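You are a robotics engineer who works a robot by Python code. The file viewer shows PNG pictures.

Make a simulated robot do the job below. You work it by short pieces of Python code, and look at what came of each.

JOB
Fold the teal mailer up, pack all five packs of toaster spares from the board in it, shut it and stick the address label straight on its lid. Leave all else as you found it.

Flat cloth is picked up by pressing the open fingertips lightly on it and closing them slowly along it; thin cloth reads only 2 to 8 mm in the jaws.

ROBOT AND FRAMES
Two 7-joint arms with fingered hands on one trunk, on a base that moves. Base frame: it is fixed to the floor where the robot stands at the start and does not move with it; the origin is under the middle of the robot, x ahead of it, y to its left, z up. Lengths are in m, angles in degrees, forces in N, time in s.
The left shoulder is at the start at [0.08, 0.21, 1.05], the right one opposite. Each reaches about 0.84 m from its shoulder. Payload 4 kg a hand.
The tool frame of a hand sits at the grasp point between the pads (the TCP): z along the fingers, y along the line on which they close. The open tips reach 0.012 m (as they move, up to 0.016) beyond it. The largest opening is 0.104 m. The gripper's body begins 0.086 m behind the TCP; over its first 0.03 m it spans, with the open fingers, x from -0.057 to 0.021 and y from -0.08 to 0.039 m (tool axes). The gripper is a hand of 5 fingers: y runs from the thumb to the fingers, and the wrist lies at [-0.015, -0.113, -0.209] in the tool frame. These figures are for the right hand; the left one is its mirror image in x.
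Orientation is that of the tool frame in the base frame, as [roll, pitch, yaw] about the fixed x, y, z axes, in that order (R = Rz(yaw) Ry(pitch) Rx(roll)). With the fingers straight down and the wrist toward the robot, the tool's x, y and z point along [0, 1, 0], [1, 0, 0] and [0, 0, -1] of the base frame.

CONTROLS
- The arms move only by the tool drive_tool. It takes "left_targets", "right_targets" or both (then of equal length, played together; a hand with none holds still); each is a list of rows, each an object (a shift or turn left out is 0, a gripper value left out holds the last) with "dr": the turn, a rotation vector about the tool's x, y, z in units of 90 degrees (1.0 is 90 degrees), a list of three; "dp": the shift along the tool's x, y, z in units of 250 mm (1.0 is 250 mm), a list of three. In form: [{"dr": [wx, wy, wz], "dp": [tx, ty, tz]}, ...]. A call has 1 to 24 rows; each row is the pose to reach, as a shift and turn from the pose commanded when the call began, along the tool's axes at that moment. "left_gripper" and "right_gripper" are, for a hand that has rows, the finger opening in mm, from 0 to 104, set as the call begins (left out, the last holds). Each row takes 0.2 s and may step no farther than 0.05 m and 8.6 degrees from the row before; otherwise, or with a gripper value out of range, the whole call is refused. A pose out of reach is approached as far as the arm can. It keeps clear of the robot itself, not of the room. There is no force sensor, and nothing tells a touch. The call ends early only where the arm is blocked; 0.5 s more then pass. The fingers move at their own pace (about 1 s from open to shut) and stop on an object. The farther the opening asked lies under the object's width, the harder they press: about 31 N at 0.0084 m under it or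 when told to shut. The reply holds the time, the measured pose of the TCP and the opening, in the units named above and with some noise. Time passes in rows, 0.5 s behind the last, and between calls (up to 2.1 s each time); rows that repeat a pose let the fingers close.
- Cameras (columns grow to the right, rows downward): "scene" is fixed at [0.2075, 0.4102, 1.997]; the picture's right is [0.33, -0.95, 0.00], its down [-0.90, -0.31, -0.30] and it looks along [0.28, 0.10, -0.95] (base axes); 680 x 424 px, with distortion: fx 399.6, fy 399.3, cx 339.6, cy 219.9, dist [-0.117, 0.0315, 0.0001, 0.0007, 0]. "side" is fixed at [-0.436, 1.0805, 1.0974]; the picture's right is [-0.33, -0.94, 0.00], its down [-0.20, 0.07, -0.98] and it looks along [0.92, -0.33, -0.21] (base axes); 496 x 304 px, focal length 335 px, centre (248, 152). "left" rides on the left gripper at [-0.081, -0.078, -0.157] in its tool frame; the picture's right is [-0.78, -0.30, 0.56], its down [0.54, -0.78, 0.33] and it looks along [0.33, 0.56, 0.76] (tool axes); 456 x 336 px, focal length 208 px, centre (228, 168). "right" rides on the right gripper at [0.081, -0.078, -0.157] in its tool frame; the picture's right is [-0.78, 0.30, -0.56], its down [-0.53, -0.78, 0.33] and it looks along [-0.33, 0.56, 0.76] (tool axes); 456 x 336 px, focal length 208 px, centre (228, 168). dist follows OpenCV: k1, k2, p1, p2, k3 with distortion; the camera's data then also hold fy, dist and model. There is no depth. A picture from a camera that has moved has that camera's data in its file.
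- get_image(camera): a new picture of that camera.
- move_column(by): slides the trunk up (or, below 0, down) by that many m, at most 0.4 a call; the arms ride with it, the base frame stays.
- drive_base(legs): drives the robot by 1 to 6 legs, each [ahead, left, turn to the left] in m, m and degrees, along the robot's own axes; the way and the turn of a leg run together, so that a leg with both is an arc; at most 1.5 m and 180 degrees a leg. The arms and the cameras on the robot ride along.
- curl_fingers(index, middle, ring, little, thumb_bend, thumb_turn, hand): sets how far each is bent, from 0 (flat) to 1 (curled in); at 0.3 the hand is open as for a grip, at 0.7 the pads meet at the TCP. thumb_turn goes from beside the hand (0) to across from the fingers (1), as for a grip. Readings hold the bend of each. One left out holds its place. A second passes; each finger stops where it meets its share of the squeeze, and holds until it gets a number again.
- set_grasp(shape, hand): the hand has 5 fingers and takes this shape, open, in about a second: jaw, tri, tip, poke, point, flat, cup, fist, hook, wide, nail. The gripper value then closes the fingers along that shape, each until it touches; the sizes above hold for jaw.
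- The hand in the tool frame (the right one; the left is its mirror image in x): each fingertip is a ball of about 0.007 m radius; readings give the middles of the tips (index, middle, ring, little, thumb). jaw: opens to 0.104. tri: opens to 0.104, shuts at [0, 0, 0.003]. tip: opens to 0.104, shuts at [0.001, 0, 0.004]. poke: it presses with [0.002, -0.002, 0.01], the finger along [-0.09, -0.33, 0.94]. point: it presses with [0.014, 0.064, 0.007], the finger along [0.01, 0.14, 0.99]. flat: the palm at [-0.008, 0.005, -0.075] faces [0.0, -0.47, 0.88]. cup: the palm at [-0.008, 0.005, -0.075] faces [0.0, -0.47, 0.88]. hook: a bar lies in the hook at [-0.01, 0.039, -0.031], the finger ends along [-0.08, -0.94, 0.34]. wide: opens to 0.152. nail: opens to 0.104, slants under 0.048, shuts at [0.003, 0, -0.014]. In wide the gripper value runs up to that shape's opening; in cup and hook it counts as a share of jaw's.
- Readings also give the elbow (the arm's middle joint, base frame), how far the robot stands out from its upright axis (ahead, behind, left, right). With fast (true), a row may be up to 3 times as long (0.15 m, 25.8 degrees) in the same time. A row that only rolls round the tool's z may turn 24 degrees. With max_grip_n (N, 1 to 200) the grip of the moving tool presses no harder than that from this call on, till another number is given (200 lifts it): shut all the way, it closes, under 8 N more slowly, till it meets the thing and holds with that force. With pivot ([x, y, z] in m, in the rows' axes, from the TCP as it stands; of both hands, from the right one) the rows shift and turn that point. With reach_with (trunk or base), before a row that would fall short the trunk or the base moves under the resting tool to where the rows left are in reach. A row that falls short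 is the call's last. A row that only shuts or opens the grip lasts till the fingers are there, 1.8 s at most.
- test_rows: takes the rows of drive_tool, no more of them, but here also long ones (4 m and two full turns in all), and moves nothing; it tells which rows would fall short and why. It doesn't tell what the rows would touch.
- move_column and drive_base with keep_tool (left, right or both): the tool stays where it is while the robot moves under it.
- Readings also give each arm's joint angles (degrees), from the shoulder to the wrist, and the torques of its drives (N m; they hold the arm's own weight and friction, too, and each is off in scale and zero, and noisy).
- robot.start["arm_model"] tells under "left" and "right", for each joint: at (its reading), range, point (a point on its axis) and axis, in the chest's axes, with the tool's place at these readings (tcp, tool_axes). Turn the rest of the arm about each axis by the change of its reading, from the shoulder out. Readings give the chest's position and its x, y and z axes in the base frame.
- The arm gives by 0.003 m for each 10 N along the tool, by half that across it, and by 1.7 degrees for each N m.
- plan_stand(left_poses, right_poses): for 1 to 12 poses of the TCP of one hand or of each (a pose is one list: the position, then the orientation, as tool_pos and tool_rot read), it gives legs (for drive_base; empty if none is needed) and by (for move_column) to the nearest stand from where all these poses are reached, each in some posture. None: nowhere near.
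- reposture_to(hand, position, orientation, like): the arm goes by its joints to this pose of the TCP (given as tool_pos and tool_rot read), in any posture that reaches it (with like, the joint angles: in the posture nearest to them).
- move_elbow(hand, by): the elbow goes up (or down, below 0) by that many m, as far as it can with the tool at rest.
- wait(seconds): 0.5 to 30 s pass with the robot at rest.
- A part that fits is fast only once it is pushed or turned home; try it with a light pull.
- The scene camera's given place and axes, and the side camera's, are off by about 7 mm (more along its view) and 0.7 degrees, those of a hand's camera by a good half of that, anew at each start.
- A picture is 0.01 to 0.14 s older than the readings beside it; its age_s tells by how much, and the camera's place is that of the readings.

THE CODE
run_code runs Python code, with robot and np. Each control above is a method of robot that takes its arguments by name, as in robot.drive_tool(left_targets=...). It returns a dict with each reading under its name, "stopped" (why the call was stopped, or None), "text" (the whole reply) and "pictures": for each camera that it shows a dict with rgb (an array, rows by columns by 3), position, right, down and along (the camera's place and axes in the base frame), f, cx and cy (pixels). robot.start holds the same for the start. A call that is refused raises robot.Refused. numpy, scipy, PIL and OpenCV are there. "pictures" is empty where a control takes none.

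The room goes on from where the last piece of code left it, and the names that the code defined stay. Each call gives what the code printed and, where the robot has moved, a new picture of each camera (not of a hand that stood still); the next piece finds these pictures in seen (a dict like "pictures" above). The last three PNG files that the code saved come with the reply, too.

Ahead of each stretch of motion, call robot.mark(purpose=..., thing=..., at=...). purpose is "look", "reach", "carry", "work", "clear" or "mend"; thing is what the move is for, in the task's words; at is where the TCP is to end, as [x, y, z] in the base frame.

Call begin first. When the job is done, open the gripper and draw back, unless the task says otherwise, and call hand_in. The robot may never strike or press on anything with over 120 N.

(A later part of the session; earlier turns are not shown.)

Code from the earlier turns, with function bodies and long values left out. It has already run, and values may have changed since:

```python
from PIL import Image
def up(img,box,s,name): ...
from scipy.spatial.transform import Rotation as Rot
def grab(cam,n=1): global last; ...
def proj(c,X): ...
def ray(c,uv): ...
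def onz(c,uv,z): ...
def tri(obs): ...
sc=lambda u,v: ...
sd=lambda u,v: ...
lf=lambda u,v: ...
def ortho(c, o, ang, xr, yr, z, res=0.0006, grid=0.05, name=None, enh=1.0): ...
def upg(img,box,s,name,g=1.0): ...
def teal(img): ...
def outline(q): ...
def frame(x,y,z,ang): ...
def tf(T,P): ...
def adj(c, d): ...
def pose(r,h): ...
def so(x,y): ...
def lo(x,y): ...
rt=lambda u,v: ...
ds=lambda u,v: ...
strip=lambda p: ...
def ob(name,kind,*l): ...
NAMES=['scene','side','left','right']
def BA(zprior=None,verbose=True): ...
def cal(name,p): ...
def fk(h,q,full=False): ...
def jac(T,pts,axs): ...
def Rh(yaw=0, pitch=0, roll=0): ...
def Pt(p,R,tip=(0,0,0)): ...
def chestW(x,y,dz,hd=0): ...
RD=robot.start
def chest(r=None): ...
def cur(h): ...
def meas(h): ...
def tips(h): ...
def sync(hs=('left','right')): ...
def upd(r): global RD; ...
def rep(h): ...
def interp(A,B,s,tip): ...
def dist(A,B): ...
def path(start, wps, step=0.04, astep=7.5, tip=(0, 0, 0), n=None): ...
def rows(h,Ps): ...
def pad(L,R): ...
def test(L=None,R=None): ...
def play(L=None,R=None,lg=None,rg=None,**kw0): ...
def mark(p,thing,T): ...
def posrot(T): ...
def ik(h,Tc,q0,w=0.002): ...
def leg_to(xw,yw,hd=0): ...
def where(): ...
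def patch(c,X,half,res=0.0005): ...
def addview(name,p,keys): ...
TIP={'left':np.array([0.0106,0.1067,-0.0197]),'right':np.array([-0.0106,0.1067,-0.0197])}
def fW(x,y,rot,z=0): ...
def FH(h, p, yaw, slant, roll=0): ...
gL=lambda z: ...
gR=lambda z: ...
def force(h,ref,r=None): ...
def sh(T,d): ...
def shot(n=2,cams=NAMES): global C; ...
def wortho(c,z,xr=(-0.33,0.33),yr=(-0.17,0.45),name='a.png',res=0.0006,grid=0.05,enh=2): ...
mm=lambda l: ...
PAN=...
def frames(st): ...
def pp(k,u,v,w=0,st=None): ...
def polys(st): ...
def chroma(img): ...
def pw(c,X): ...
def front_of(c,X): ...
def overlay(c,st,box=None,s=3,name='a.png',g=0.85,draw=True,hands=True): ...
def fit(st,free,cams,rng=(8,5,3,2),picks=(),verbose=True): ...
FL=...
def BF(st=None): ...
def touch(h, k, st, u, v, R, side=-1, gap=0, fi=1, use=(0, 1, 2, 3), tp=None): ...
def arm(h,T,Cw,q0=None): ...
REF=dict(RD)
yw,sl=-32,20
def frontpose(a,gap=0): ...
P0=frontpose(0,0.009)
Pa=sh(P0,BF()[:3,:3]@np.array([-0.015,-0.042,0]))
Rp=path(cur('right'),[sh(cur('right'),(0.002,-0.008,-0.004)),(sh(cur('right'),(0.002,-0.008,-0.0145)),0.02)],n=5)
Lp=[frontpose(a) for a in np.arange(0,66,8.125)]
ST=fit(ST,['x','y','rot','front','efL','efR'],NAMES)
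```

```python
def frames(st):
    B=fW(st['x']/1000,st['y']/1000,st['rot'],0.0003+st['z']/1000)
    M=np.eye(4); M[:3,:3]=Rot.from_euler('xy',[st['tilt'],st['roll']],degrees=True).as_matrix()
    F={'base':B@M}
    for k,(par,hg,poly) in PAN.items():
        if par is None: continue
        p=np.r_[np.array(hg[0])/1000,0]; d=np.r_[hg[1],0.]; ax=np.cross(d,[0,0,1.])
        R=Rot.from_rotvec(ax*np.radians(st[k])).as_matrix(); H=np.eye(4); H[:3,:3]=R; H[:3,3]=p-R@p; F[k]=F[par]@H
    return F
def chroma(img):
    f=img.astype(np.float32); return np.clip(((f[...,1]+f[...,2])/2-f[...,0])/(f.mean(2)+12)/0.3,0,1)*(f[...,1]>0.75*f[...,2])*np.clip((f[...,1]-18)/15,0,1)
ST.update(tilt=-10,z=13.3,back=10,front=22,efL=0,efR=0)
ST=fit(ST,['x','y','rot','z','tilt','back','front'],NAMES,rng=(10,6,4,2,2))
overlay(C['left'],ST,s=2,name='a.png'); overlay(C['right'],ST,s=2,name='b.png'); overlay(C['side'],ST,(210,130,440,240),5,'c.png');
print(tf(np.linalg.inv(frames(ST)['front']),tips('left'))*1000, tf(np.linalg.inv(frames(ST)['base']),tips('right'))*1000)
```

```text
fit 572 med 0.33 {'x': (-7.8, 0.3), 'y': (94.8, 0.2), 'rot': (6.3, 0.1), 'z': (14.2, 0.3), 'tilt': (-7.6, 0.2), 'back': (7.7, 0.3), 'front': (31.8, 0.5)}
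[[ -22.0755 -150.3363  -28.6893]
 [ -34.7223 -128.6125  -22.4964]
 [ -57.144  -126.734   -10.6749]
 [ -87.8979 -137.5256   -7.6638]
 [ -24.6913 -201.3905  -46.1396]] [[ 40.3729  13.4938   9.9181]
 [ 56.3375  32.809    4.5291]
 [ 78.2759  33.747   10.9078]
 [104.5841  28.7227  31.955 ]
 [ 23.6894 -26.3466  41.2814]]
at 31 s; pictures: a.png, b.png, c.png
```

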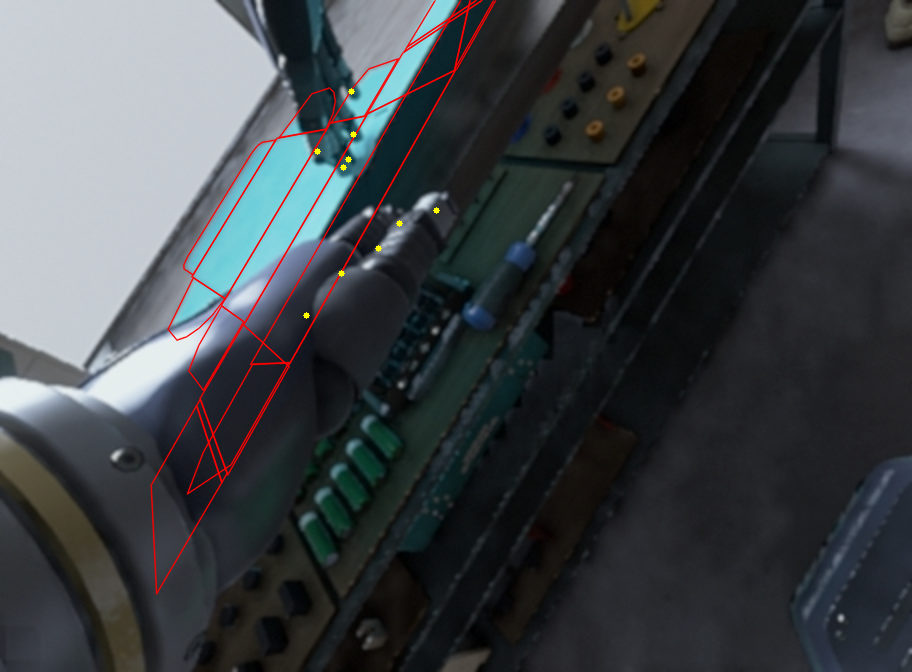

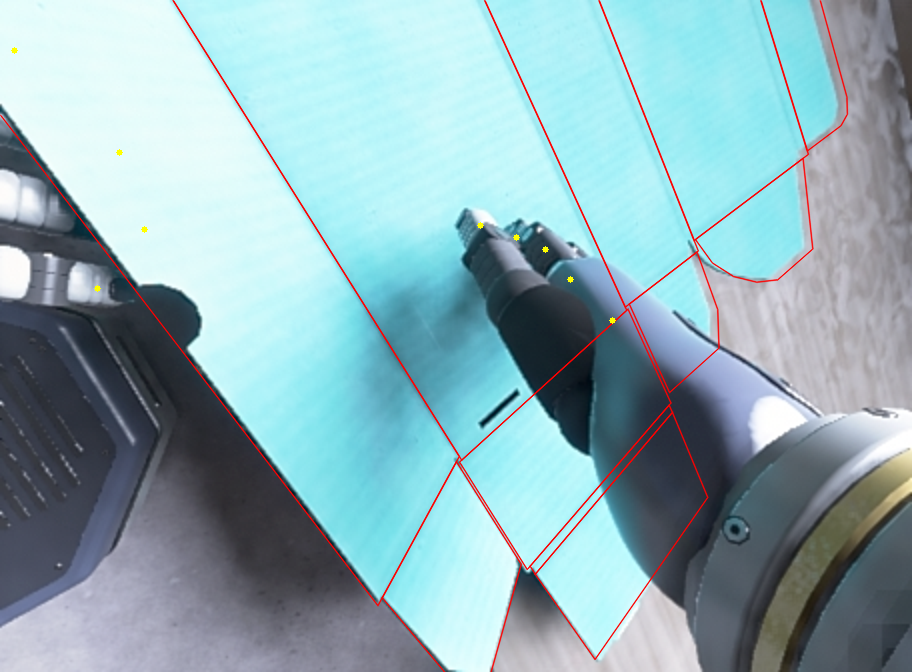

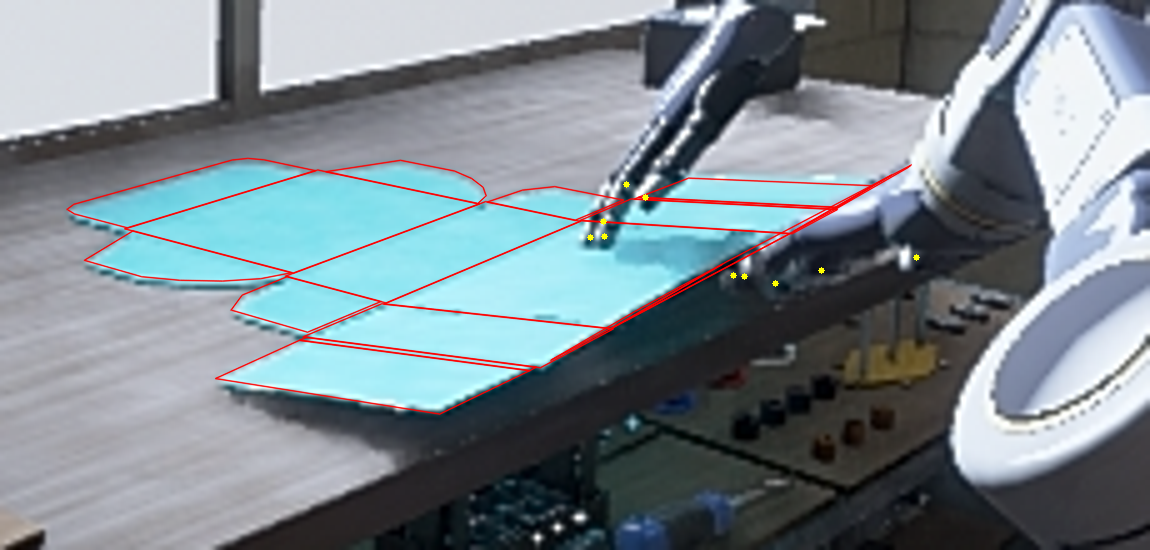

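```python
def st_t(tilt,**k): return {**ST,'tilt':-tilt,'z':76*np.sin(np.radians(tilt)),'back':tilt,**k}
Lp=[]
for s in np.linspace(0,1,11)[1:]:
    a=31+s*(100-31); tl_=9*max(0,1-s*1.6)
    Lp.append(touch('left','front',st_t(tl_,front=a),-35+25*s,-131,Rh(-32+17*s,28-24),gap=0))
for P in Lp[::3]: print(np.round(tf(P,FL[:4])*1000).tolist())
tipR=tf(cur('right'),TIP['right'])[0]; print(tipR)
HR=FH('right',tipR+[0,0,-0.003],14,65)
Rp=path(cur('right'),[HR],n=6,tip=TIP['right'])
test(Lp,Rp)
mark('work','front wall of the teal mailer',Lp[-1])
play(Lp,Rp); rep('left'); rep('right'); print(force('right',REF))
shot(); ST.update(tilt=0,z=0,back=0,front=95); ST=fit(ST,['x','y','rot','front'],NAMES,rng=(12,8,5,3,2))
overlay(C['left'],ST,s=2,name='a.png'); overlay(C['right'],ST,s=2,name='b.png'); overlay(C['side'],ST,(210,130,440,240),5,'c.png');
```

```text
[[-12.0, -54.0, 53.0], [-26.0, -33.0, 49.0], [-49.0, -31.0, 53.0], [-81.0, -41.0, 61.0]]
[[-5.0, -39.0, 56.0], [-20.0, -19.0, 52.0], [-43.0, -20.0, 56.0], [-74.0, -32.0, 64.0]]
[[3.0, -20.0, 57.0], [-15.0, -1.0, 53.0], [-38.0, -4.0, 57.0], [-67.0, -18.0, 65.0]]
[[9.0, 3.0, 60.0], [-10.0, 20.0, 56.0], [-32.0, 15.0, 60.0], [-60.0, -2.0, 68.0]]
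[ 0.0502  0.1248 -0.001 ]
every row is in reach
left fingertips at the last pose, as now bent (base frame): [[0.358, 0.459, 0.819], [0.363, 0.482, 0.81], [0.354, 0.503, 0.819], [0.327, 0.521, 0.827], [0.321, 0.424, 0.838]]
right fingertips at the last pose, as now bent (base frame): [[0.467, 0.483, 0.767], [0.487, 0.47, 0.758], [0.494, 0.449, 0.765], [0.5, 0.425, 0.789], [0.435, 0.496, 0.808]]
left t 33.3 tcp [-26.9 -85.1  30.6] err [-0.4 -0.9  1.9] [-0.1 -0.3  0. ] gap 0.0961 bend [0.0, 0.0, 0.0, 0.02, 0.32, 0.0]
   q [38.2, 35.2, -89.8, 111.8, 6.4, -80.2, 48.3] tau [1.4, 7.62, 3.86, 4.42, -1.5, 1.15, 0.11] elbow [-0.33 -0.31  0.13]
   tips [[8.8, 2.4, 62.3], [-10.0, 19.9, 58.0], [-32.0, 20.4, 68.0], [-60.9, -1.9, 70.1], [26.0, -43.7, 81.5]]
right t 33.3 tcp [60.7 34.  51. ] err [-2.8  5.9  6.6] [3.8 1.  0.2] gap 0.0961 bend [0.0, 0.02, 0.0, 0.0, 0.7, 0.0]
   q [8.6, 70.4, -69.2, 52.2, 60.2, -89.7, 23.9] tau [-0.91, 4.53, 0.32, 0.34, 0.82, -2.13, -0.14] elbow [ 0.27 -0.17  0.26]
   tips [[27.3, 122.0, 19.3], [48.2, 129.3, 8.3], [68.5, 134.3, 17.2], [93.3, 129.7, 40.1], [3.1, 95.2, 58.6]]
[-2.2  2.6 12.4]
fit 645 med 0.62 {'x': (-8.6, 0.2), 'y': (98.9, 0.1), 'rot': (2.6, 0.0), 'front': (91.9, 0.1)}
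at 33 s; pictures: scene, right, left, side, a.png, b.png, c.png
```

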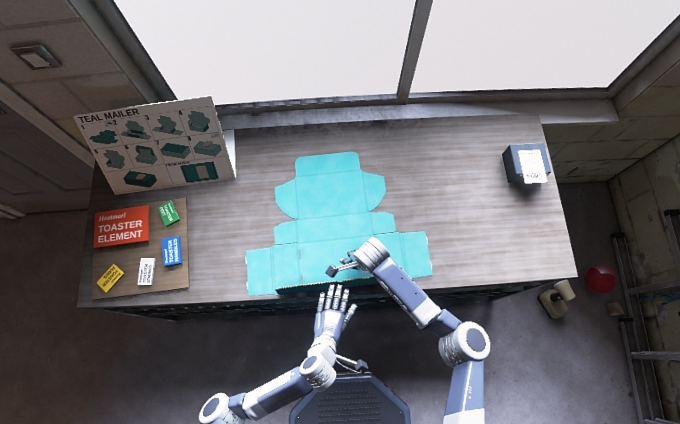

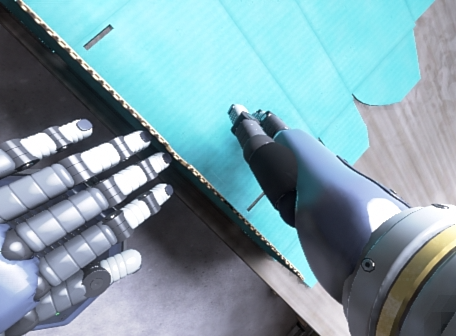

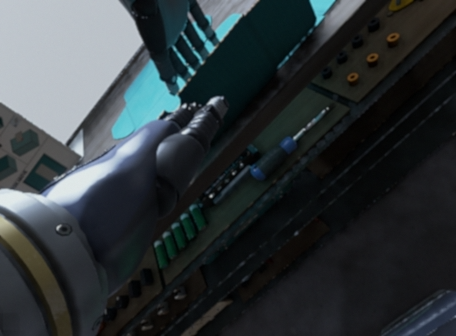

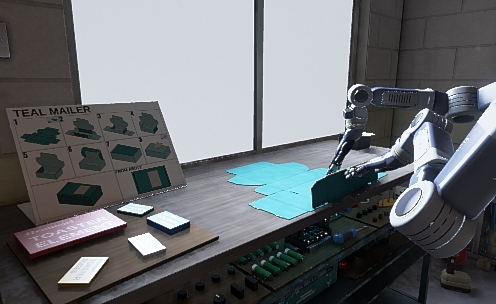

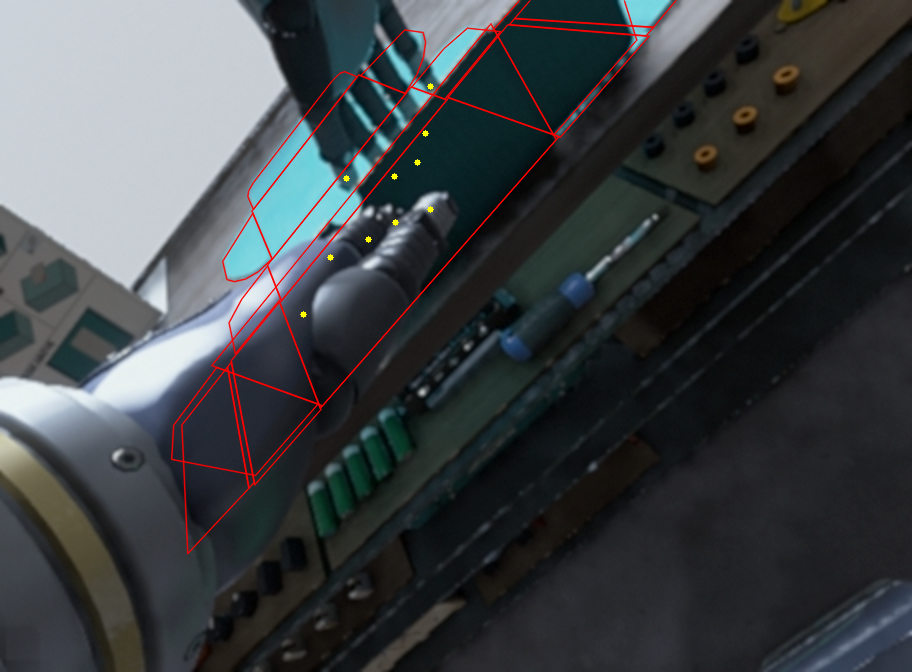

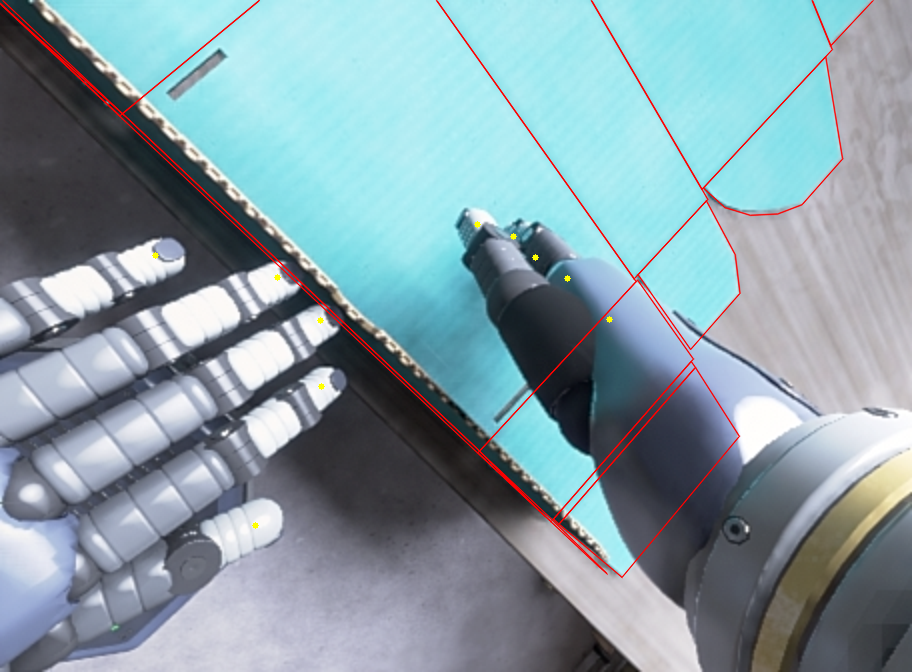

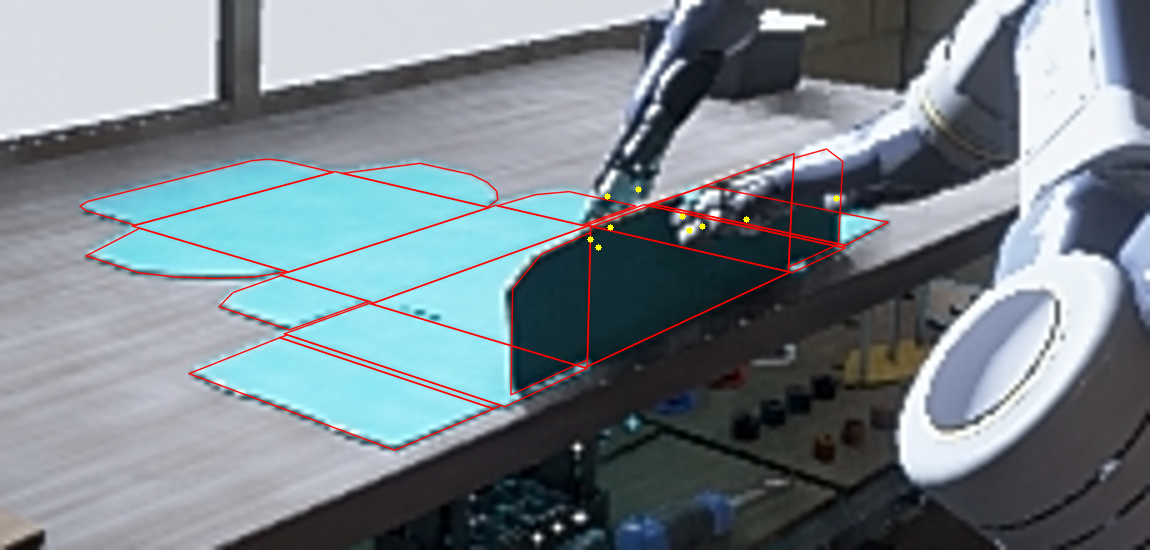

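```python
def fp(a,gap=0): return touch('left','front',{**ST,'front':a},-10,-130,Rh(-15,4),gap=gap)
Lp=[fp(a) for a in(101,108,115,120,124)]
mark('work','front wall of the teal mailer',Lp[-1])
play(Lp); rep('left')
shot(1); s1=fit({**ST,'front':120},['x','y','rot','front'],['scene','side','left'],rng=(8,5,3,2))
a1=overlay(C['side'],s1,(210,130,440,240),4,None); a2=overlay(C['right'],s1,s=1.5,name=None)
Lp=[fp(a) for a in(116,106,95,84,73,64)]
mark('clear','front wall of the teal mailer',Lp[-1])
play(Lp); rep('left'); rep('right')
shot(); ST=fit({**s1,'front':88},['x','y','rot','front'],['scene','side','left'],rng=(12,8,5,3,2))
Image.fromarray(np.vstack([a1,overlay(C['side'],ST,(210,130,440,240),4,None)])).save('a.png')
Image.fromarray(np.hstack([a2,overlay(C['right'],ST,s=1.5,name=None)])).save('b.png')
```

```text
left t 34.8 tcp [-31.1 -60.8  24.8] err [ 2.1 -2.9  2.5] [ 0.4 -0.1 -0.3] gap 0.0961 bend [0.0, 0.0, 0.0, 0.01, 0.32, 0.0]
   q [37.3, 36.7, -87.1, 107.3, 8.7, -76.1, 46.1] tau [1.2, 7.73, 3.94, 3.38, -1.21, 0.8, 0.22] elbow [-0.34 -0.31  0.13]
   tips [[5.2, 26.2, 57.1], [-13.9, 42.8, 51.1], [-37.2, 39.3, 55.6], [-64.5, 22.2, 65.1], [22.2, -20.2, 75.8]]
fit 512 med 0.71 {'x': (-9.1, 0.3), 'y': (101.6, 0.3), 'rot': (2.5, 0.1), 'front': (130.4, 1.0)}
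left t 37.2 tcp [ -32.4 -112.9   19.8] err [-1.7 -0.6  1.5] [ 0.1 -0.2  0. ] gap 0.0961 bend [0.0, 0.0, 0.0, 0.01, 0.32, 0.0]
   q [46.0, 31.6, -99.1, 115.1, 1.4, -79.5, 49.2] tau [0.68, 4.42, 2.28, 4.4, -0.8, 0.66, 0.18] elbow [-0.34 -0.34  0.12]
   tips [[3.3, -25.6, 51.8], [-16.6, -9.5, 46.1], [-39.2, -12.7, 50.1], [-66.5, -29.6, 58.7], [20.5, -71.8, 70.8]]
right t 37.2 tcp [61.7 29.2 51.6] err [-1.7  1.1  7.2] [3.3 0.6 0.2] gap 0.0961 bend [0.0, 0.0, 0.0, 0.0, 0.7, 0.0]
   q [8.5, 70.3, -69.3, 52.1, 60.4, -90.1, 24.0] tau [-0.87, 5.15, 0.65, 0.31, 0.2, -0.55, -0.13] elbow [ 0.27 -0.17  0.26]
   tips [[28.5, 117.0, 19.0], [48.1, 127.6, 9.1], [69.7, 129.2, 17.1], [94.3, 124.9, 40.2], [4.0, 90.5, 58.4]]
fit 518 med 0.69 {'x': (-8.9, 0.3), 'y': (100.7, 0.3), 'rot': (2.4, 0.1), 'front': (93.6, 0.8)}
at 37 s; pictures: scene, left, side, a.png, b.png
```

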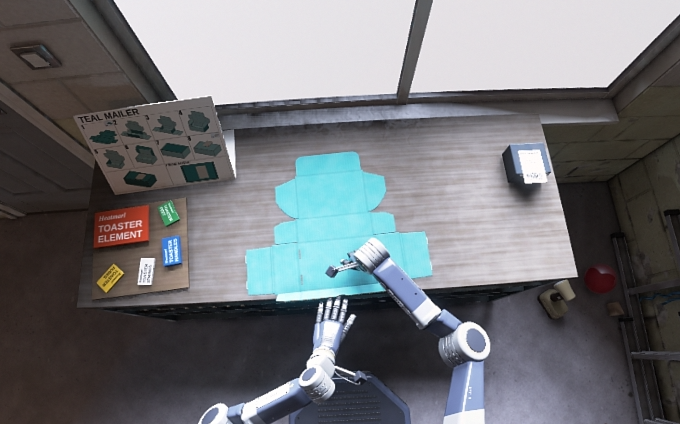

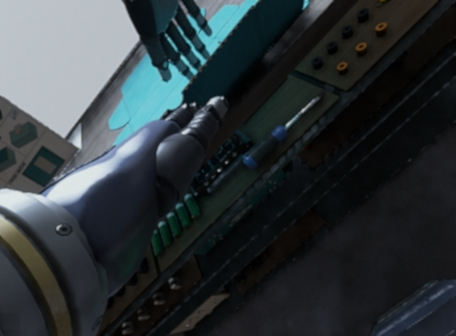

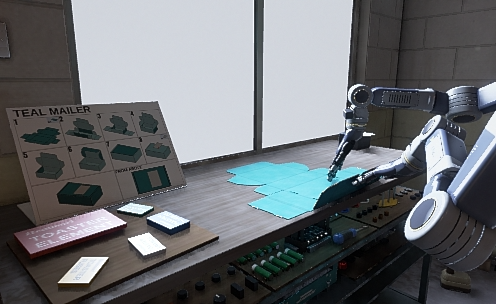

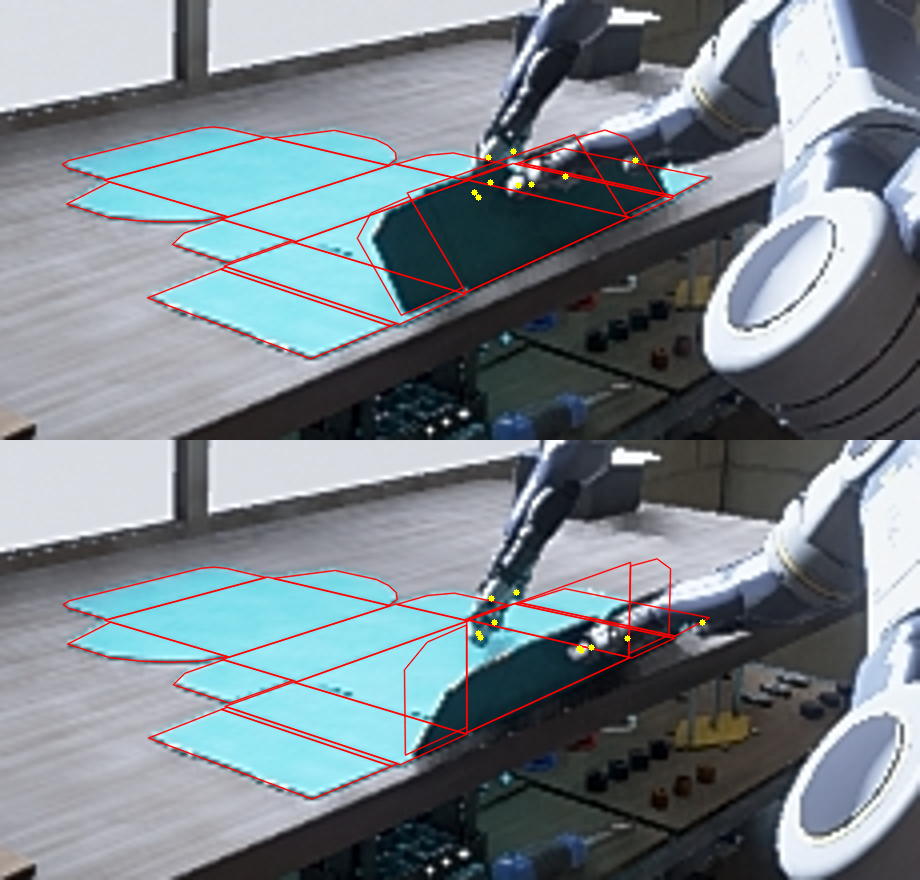

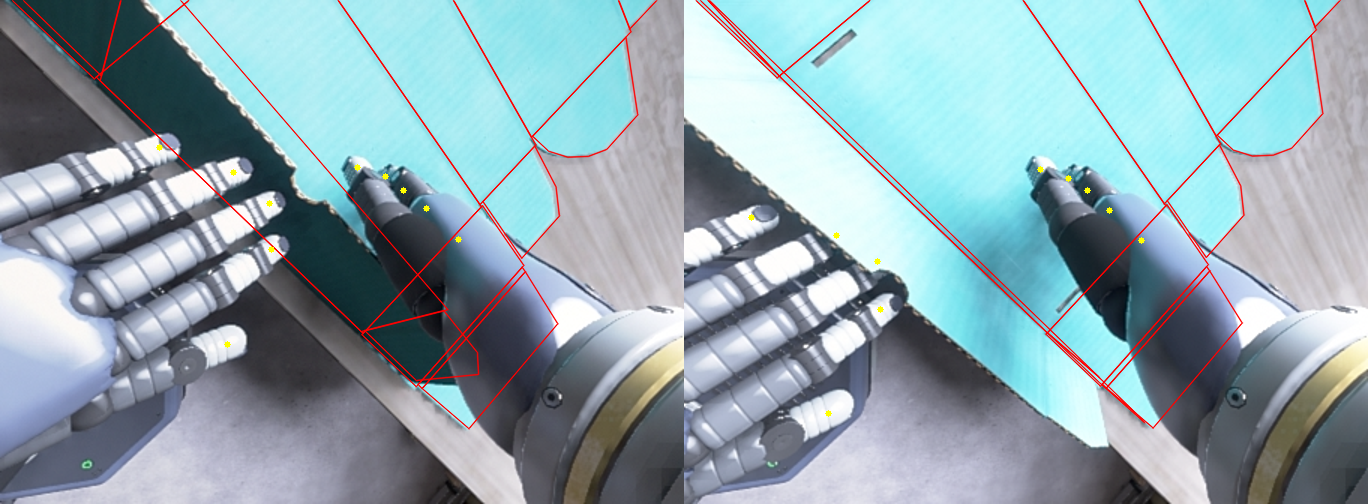

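```python
ST['front']=62; ST=fit(ST,['x','y','rot','front'],['scene','right'],rng=(8,5,3,2))
print(tf(np.linalg.inv(frames(ST)['front']),tips('left'))*1000)
overlay(C['right'],ST,(0,60,330,336),3.5,'a.png',g=1.3); overlay(C['side'],ST,(280,150,400,230),8,'b.png',draw=False);
```

```text
fit 269 med 0.37 {'x': (-9.6, 0.2), 'y': (99.9, 0.2), 'rot': (2.2, 0.1), 'front': (65.4, 0.2)}
[[   8.1851 -143.5587  -23.9109]
 [ -11.0834 -131.331   -10.96  ]
 [ -33.7952 -136.02    -11.393 ]
 [ -61.7371 -150.3809  -22.274 ]
 [  23.618  -180.3166  -58.5746]]
at 37 s; pictures: a.png, b.png
```

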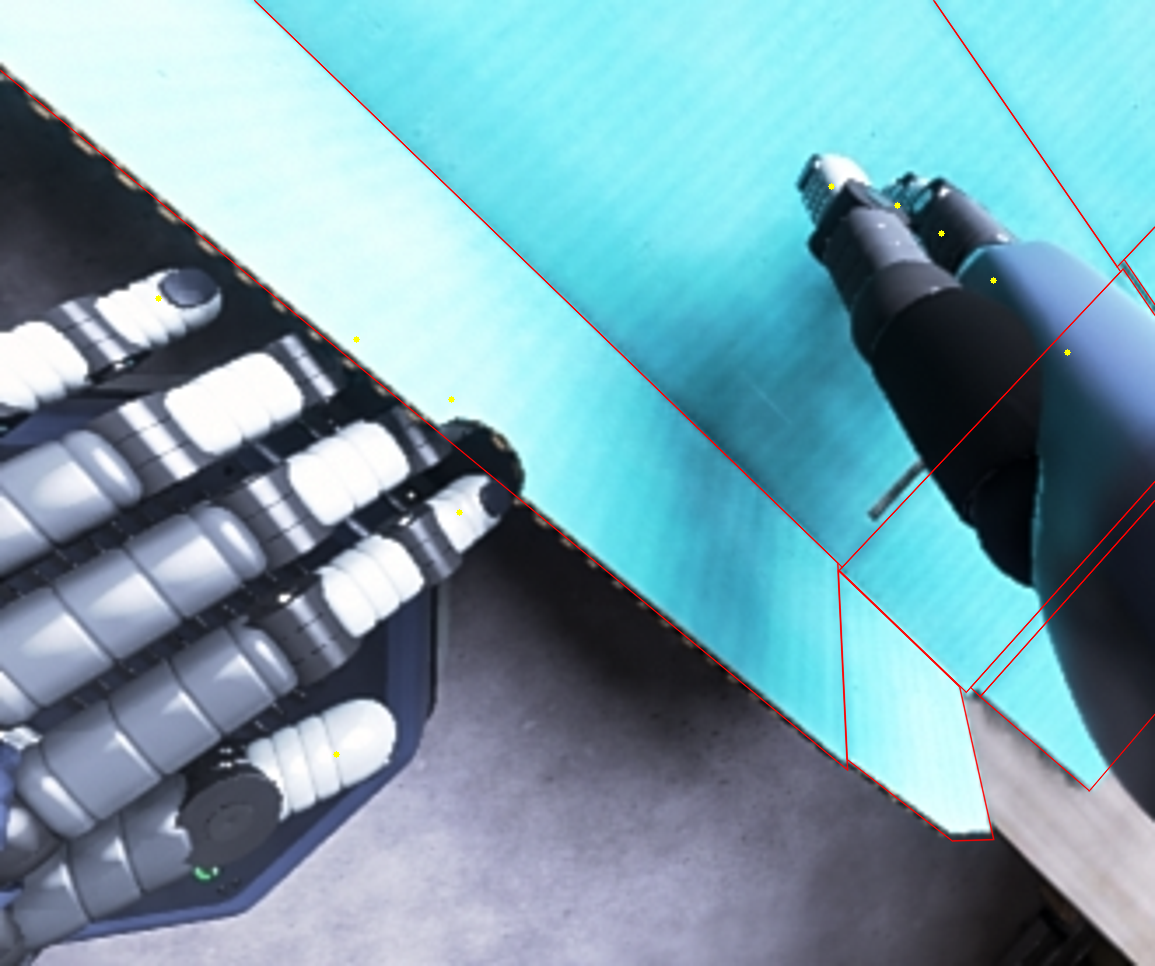

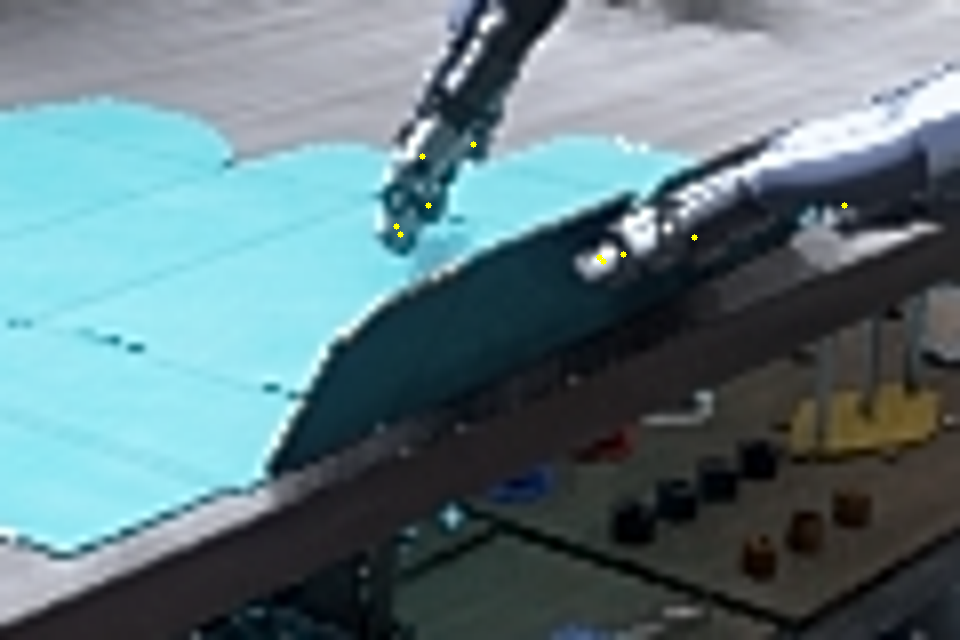

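```python
Lp=path(cur('left'),[sh(cur('left'),(0,-0.018,-0.012))],step=0.012)
mark('clear','front wall of the teal mailer',Lp[-1])
play(Lp); rep('left')
shot(); ST=fit(ST,['x','y','rot','front'],['scene','right'],rng=(25,15,8,5,3,2))
print(tf(np.linalg.inv(frames(ST)['front']),tips('left'))*1000)
overlay(C['right'],ST,s=2,name='a.png',g=1.3); overlay(C['side'],ST,(280,150,400,230),8,'b.png');
```

```text
left t 38.1 tcp [ -31.  -130.5    5.7] err [-0.3 -0.2 -0.6] [ 0.1 -0.2  0. ] gap 0.0961 bend [0.0, 0.0, 0.0, 0.01, 0.32, 0.0]
   q [51.2, 30.2, -107.0, 116.3, -2.3, -78.3, 51.6] tau [-0.05, 3.99, 2.44, 4.49, -0.64, 0.45, 0.12] elbow [-0.35 -0.35  0.11]
   tips [[4.8, -43.2, 37.7], [-15.1, -27.0, 32.0], [-37.7, -30.2, 36.0], [-63.9, -47.7, 45.1], [22.0, -89.4, 56.7]]
fit 268 med 0.37 {'x': (-9.6, 0.3), 'y': (99.8, 0.2), 'rot': (2.2, 0.1), 'front': (61.2, 0.3)}
[[   8.9965 -141.2405  -41.1134]
 [ -10.27   -128.0966  -29.09  ]
 [ -32.9821 -132.8033  -29.1762]
 [ -59.8503 -148.6269  -39.2461]
 [  24.4235 -180.4377  -72.9955]]
at 38 s; pictures: scene, left, side, a.png, b.png
```

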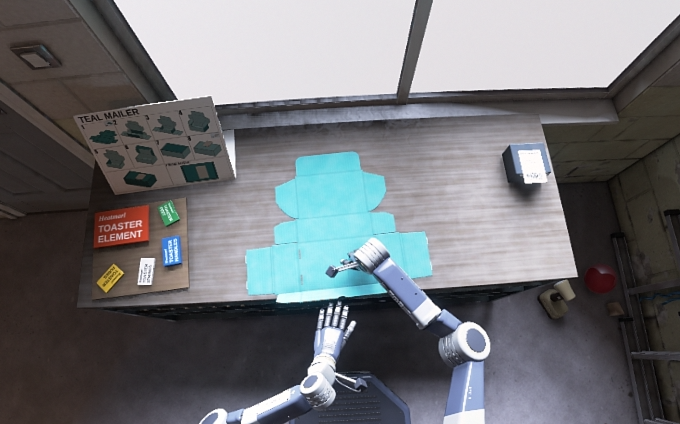

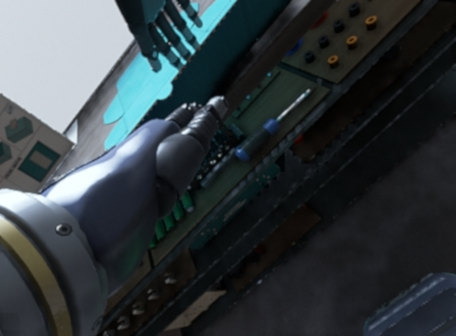

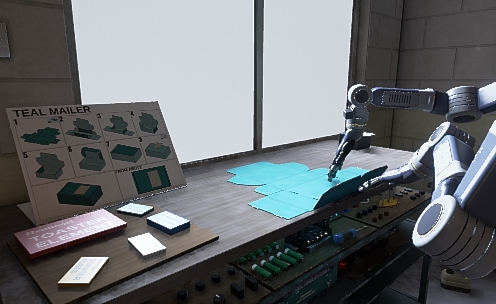

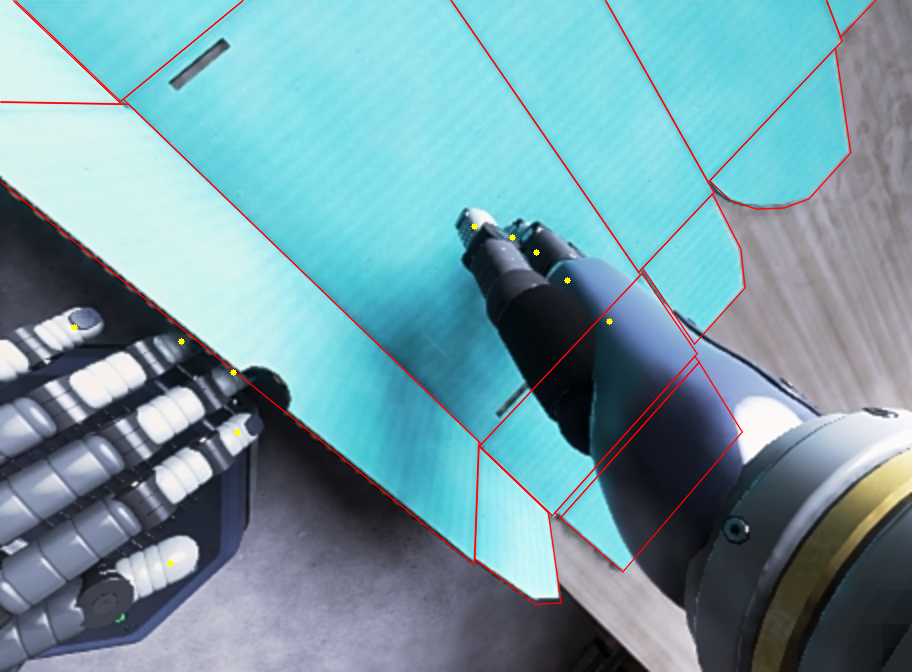

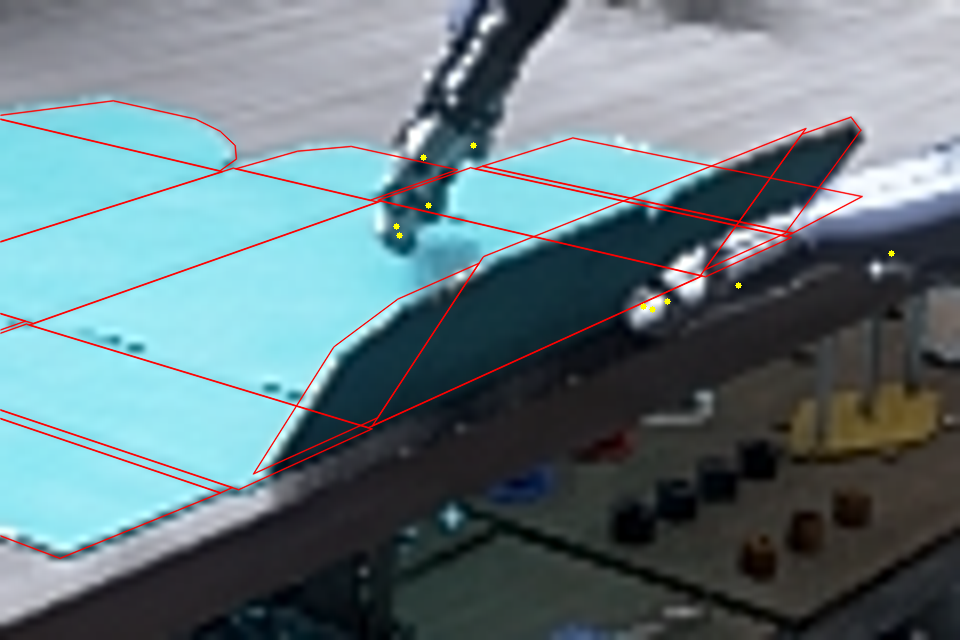

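```python
def fp(a,gap=0): return touch('left','front',{**ST,'front':a},-10,-130,Rh(-15,4-max(0,a-110)*0.2),gap=gap)
Lp=[fp(a,0.003) for a in(60,72,84,96,108,119,129,138,144)]+[fp(148,0.001)]
tipR=tf(cur('right'),TIP['right'])[0]
Rp=path(cur('right'),[FH('right',tipR,4,66)],n=5,tip=TIP['right'])
mark('work','front wall of the teal mailer',Lp[-1])
play(Lp,Rp); rep('left')
shot(1); s1=fit({**ST,'front':146},['x','y','rot'],['scene'],rng=(5,3,2))
print(tf(np.linalg.inv(frames(s1)['front']),tips('left'))*1000)
a1=overlay(C['side'],s1,(210,130,440,240),4,None); a2=overlay(C['right'],s1,s=1.5,name=None)
Lp=[fp(a,0.003) for a in(138,126,113,100,87,74,62)]
mark('clear','front wall of the teal mailer',Lp[-1])
play(Lp); rep('left'); rep('right')
shot(); ST=fit({**s1,'front':76},['x','y','rot','front'],['scene','right'],rng=(25,15,8,5,3,2))
Image.fromarray(np.vstack([a1,overlay(C['side'],ST,(210,130,440,240),4,None)])).save('a.png')
Image.fromarray(np.hstack([a2,overlay(C['right'],ST,s=1.5,name=None)])).save('b.png')
```

```text
left t 40.6 tcp [-35.  -42.1  26. ] err [0.9 0.1 2.6] [ 1.2 -0.4 -0.4] gap 0.0961 bend [0.0, 0.0, 0.0, 0.01, 0.32, 0.0]
   q [29.9, 41.5, -77.4, 100.5, 19.0, -80.2, 42.0] tau [1.14, 8.52, 3.16, 1.44, -0.61, 0.22, 0.18] elbow [-0.33 -0.28  0.14]
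   tips [[2.3, 47.9, 47.2], [-16.3, 66.6, 45.4], [-41.4, 60.7, 45.6], [-66.2, 44.8, 57.1], [19.8, 3.8, 70.6]]
fit 236 med 0.47 {'x': (-9.3, 0.3), 'y': (108.3, 0.3), 'rot': (0.7, 0.1)}
[[  10.8216 -114.9795  -30.2383]
 [  -7.5472 -129.7105  -18.1686]
 [ -32.6685 -125.1783  -21.4119]
 [ -57.6914 -118.6729  -39.7388]
 [  27.8128  -91.3973  -74.3526]]
left t 42.5 tcp [ -33.8 -115.1   15.7] err [-1.4  0.5 -0.1] [ 0.2  0.4 -0.1] gap 0.0961 bend [0.0, 0.01, 0.0, 0.0, 0.32, 0.0]
   q [47.4, 30.0, -99.9, 115.4, 0.1, -79.5, 47.7] tau [-0.09, 4.88, 2.46, 4.84, -0.6, 0.5, 0.13] elbow [-0.34 -0.35  0.11]
   tips [[2.5, -27.8, 47.4], [-17.2, -12.2, 42.4], [-41.2, -15.0, 46.3], [-66.6, -31.5, 56.5], [19.8, -74.1, 66.2]]
right t 42.5 tcp [44.7 33.2 52.3] err [-1.6  5.1  6.2] [3.5 0.3 0. ] gap 0.0961 bend [0.0, 0.0, 0.0, 0.0, 0.7, 0.0]
   q [5.7, 70.7, -67.6, 49.1, 59.7, -91.1, 33.8] tau [-0.74, 5.14, 0.63, 1.47, 0.72, -1.29, -0.03] elbow [ 0.26 -0.17  0.26]
   tips [[27.5, 125.0, 18.3], [48.8, 133.4, 8.7], [70.2, 129.7, 16.1], [93.7, 121.4, 39.3], [-1.1, 103.9, 58.1]]
fit 270 med 0.46 {'x': (-10.1, 0.3), 'y': (107.6, 0.3), 'rot': (0.5, 0.1), 'front': (68.1, 0.3)}
at 43 s; pictures: scene, right, left, side, a.png, b.png
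```

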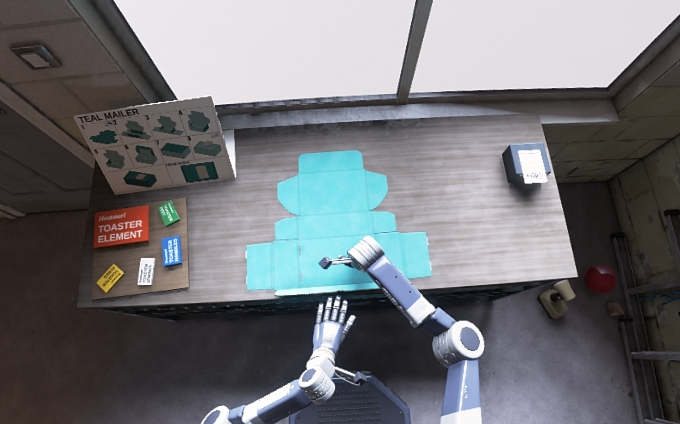

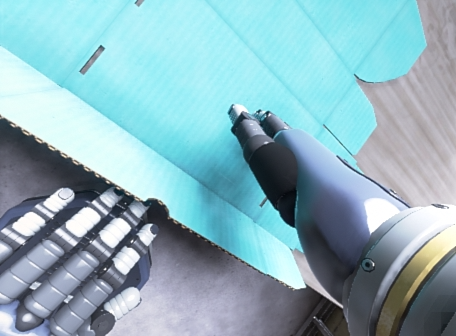

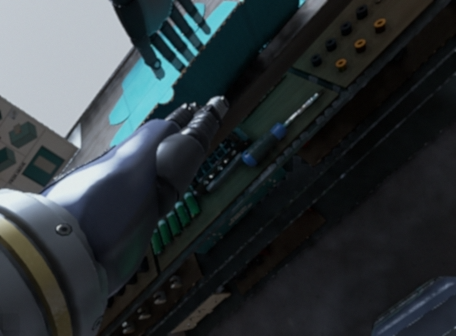

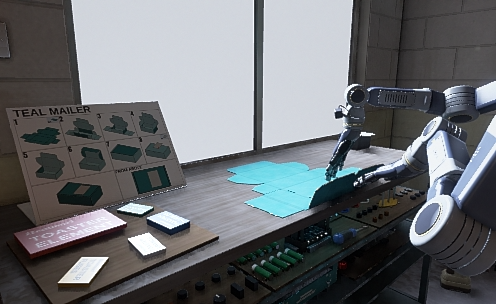

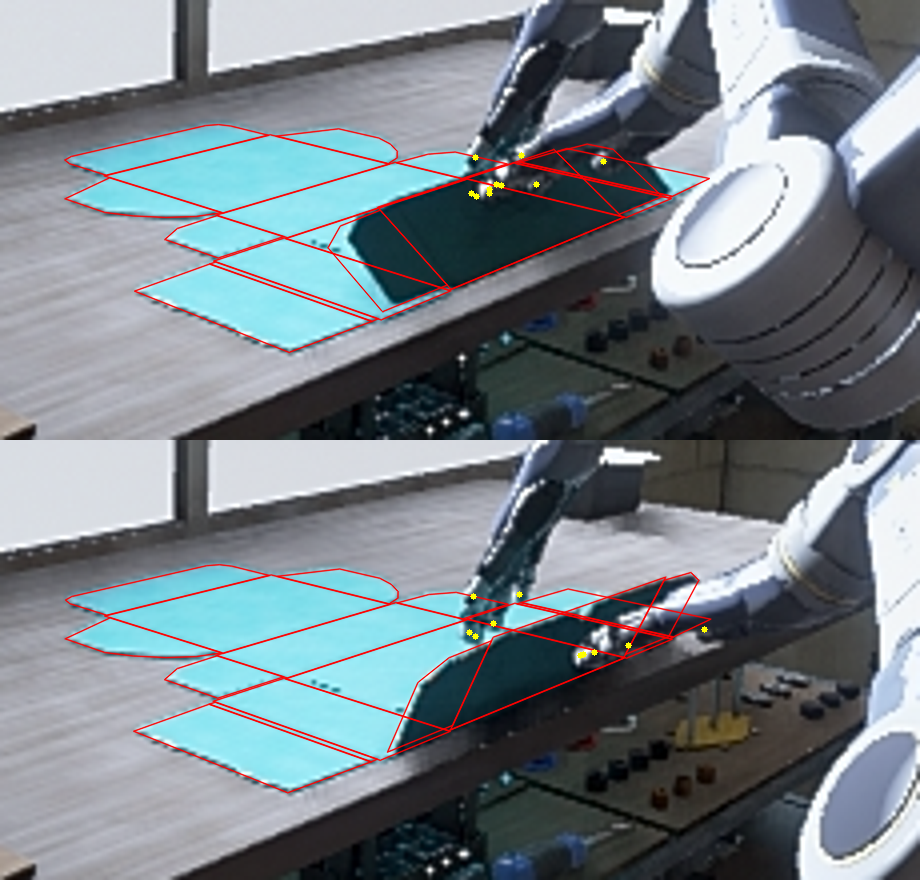

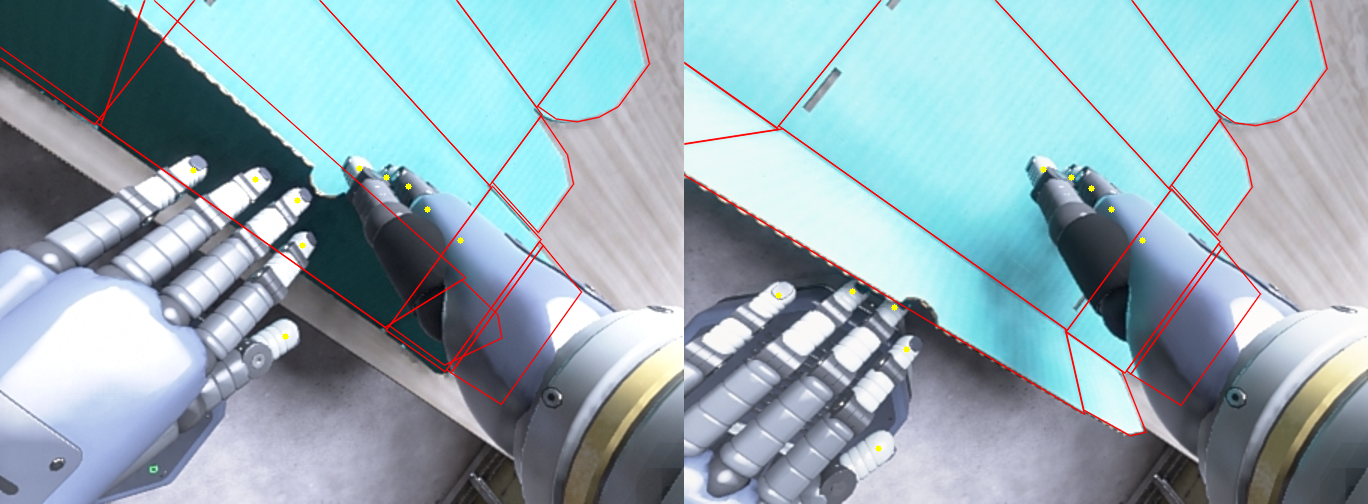

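```python
def fp(a,gap=0): return touch('left','front',{**ST,'front':a},-22,-135,Rh(-15,4-max(0,a-110)*0.2),gap=gap)
Lp=[fp(a,0.003) for a in(72,84,96,108,120,131)]+[fp(140,0.001),fp(148,0),fp(154,-0.001)]
mark('work','front wall of the teal mailer',Lp[-1])
play(Lp); rep('left'); rep('right')
shot(2); s1=fit({**ST,'front':146},['x','y','rot'],['scene'],rng=(5,3,2))
print(tf(np.linalg.inv(frames(s1)['front']),tips('left'))*1000)
overlay(C['side'],s1,(210,130,440,240),4,'a.png'); overlay(C['right'],s1,s=2,name='b.png');
```

```text
left t 44.8 tcp [-50.7 -24.4  25.6] err [-1.1  1.2  4. ] [ 2.2 -0.2 -0.1] gap 0.0961 bend [0.0, 0.0, 0.0, 0.0, 0.32, 0.0]
   q [31.1, 43.7, -77.1, 97.7, 21.7, -78.2, 39.9] tau [1.32, 8.2, 2.86, 0.34, -0.64, 0.56, 0.22] elbow [-0.33 -0.27  0.15]
   tips [[-13.7, 65.8, 46.2], [-33.4, 86.0, 45.7], [-57.5, 78.5, 44.9], [-83.7, 63.6, 56.6], [4.2, 22.0, 69.5]]
right t 44.8 tcp [44.8 32.7 52.8] err [-1.6  4.6  6.7] [3.4 0.2 0. ] gap 0.0961 bend [0.0, 0.01, 0.0, 0.0, 0.7, 0.0]
   q [5.6, 70.7, -67.6, 48.9, 59.6, -90.9, 33.7] tau [-1.73, 4.68, 0.62, 0.6, 1.0, -1.49, -0.16] elbow [ 0.26 -0.17  0.26]
   tips [[27.6, 124.4, 18.6], [49.1, 129.6, 8.0], [70.3, 129.1, 16.5], [93.9, 120.8, 39.7], [-1.1, 103.3, 58.4]]
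fit 237 med 0.44 {'x': (-10.8, 0.3), 'y': (117.1, 0.3), 'rot': (-3.4, 0.1)}
[[   0.0419 -122.1206  -24.2005]
 [ -20.7392 -137.5996  -13.1757]
 [ -44.3521 -129.7687  -17.5683]
 [ -69.6284 -122.6611  -36.3828]
 [  20.5621  -99.7479  -67.4356]]
at 45 s; pictures: scene, left, side, a.png, b.png
```

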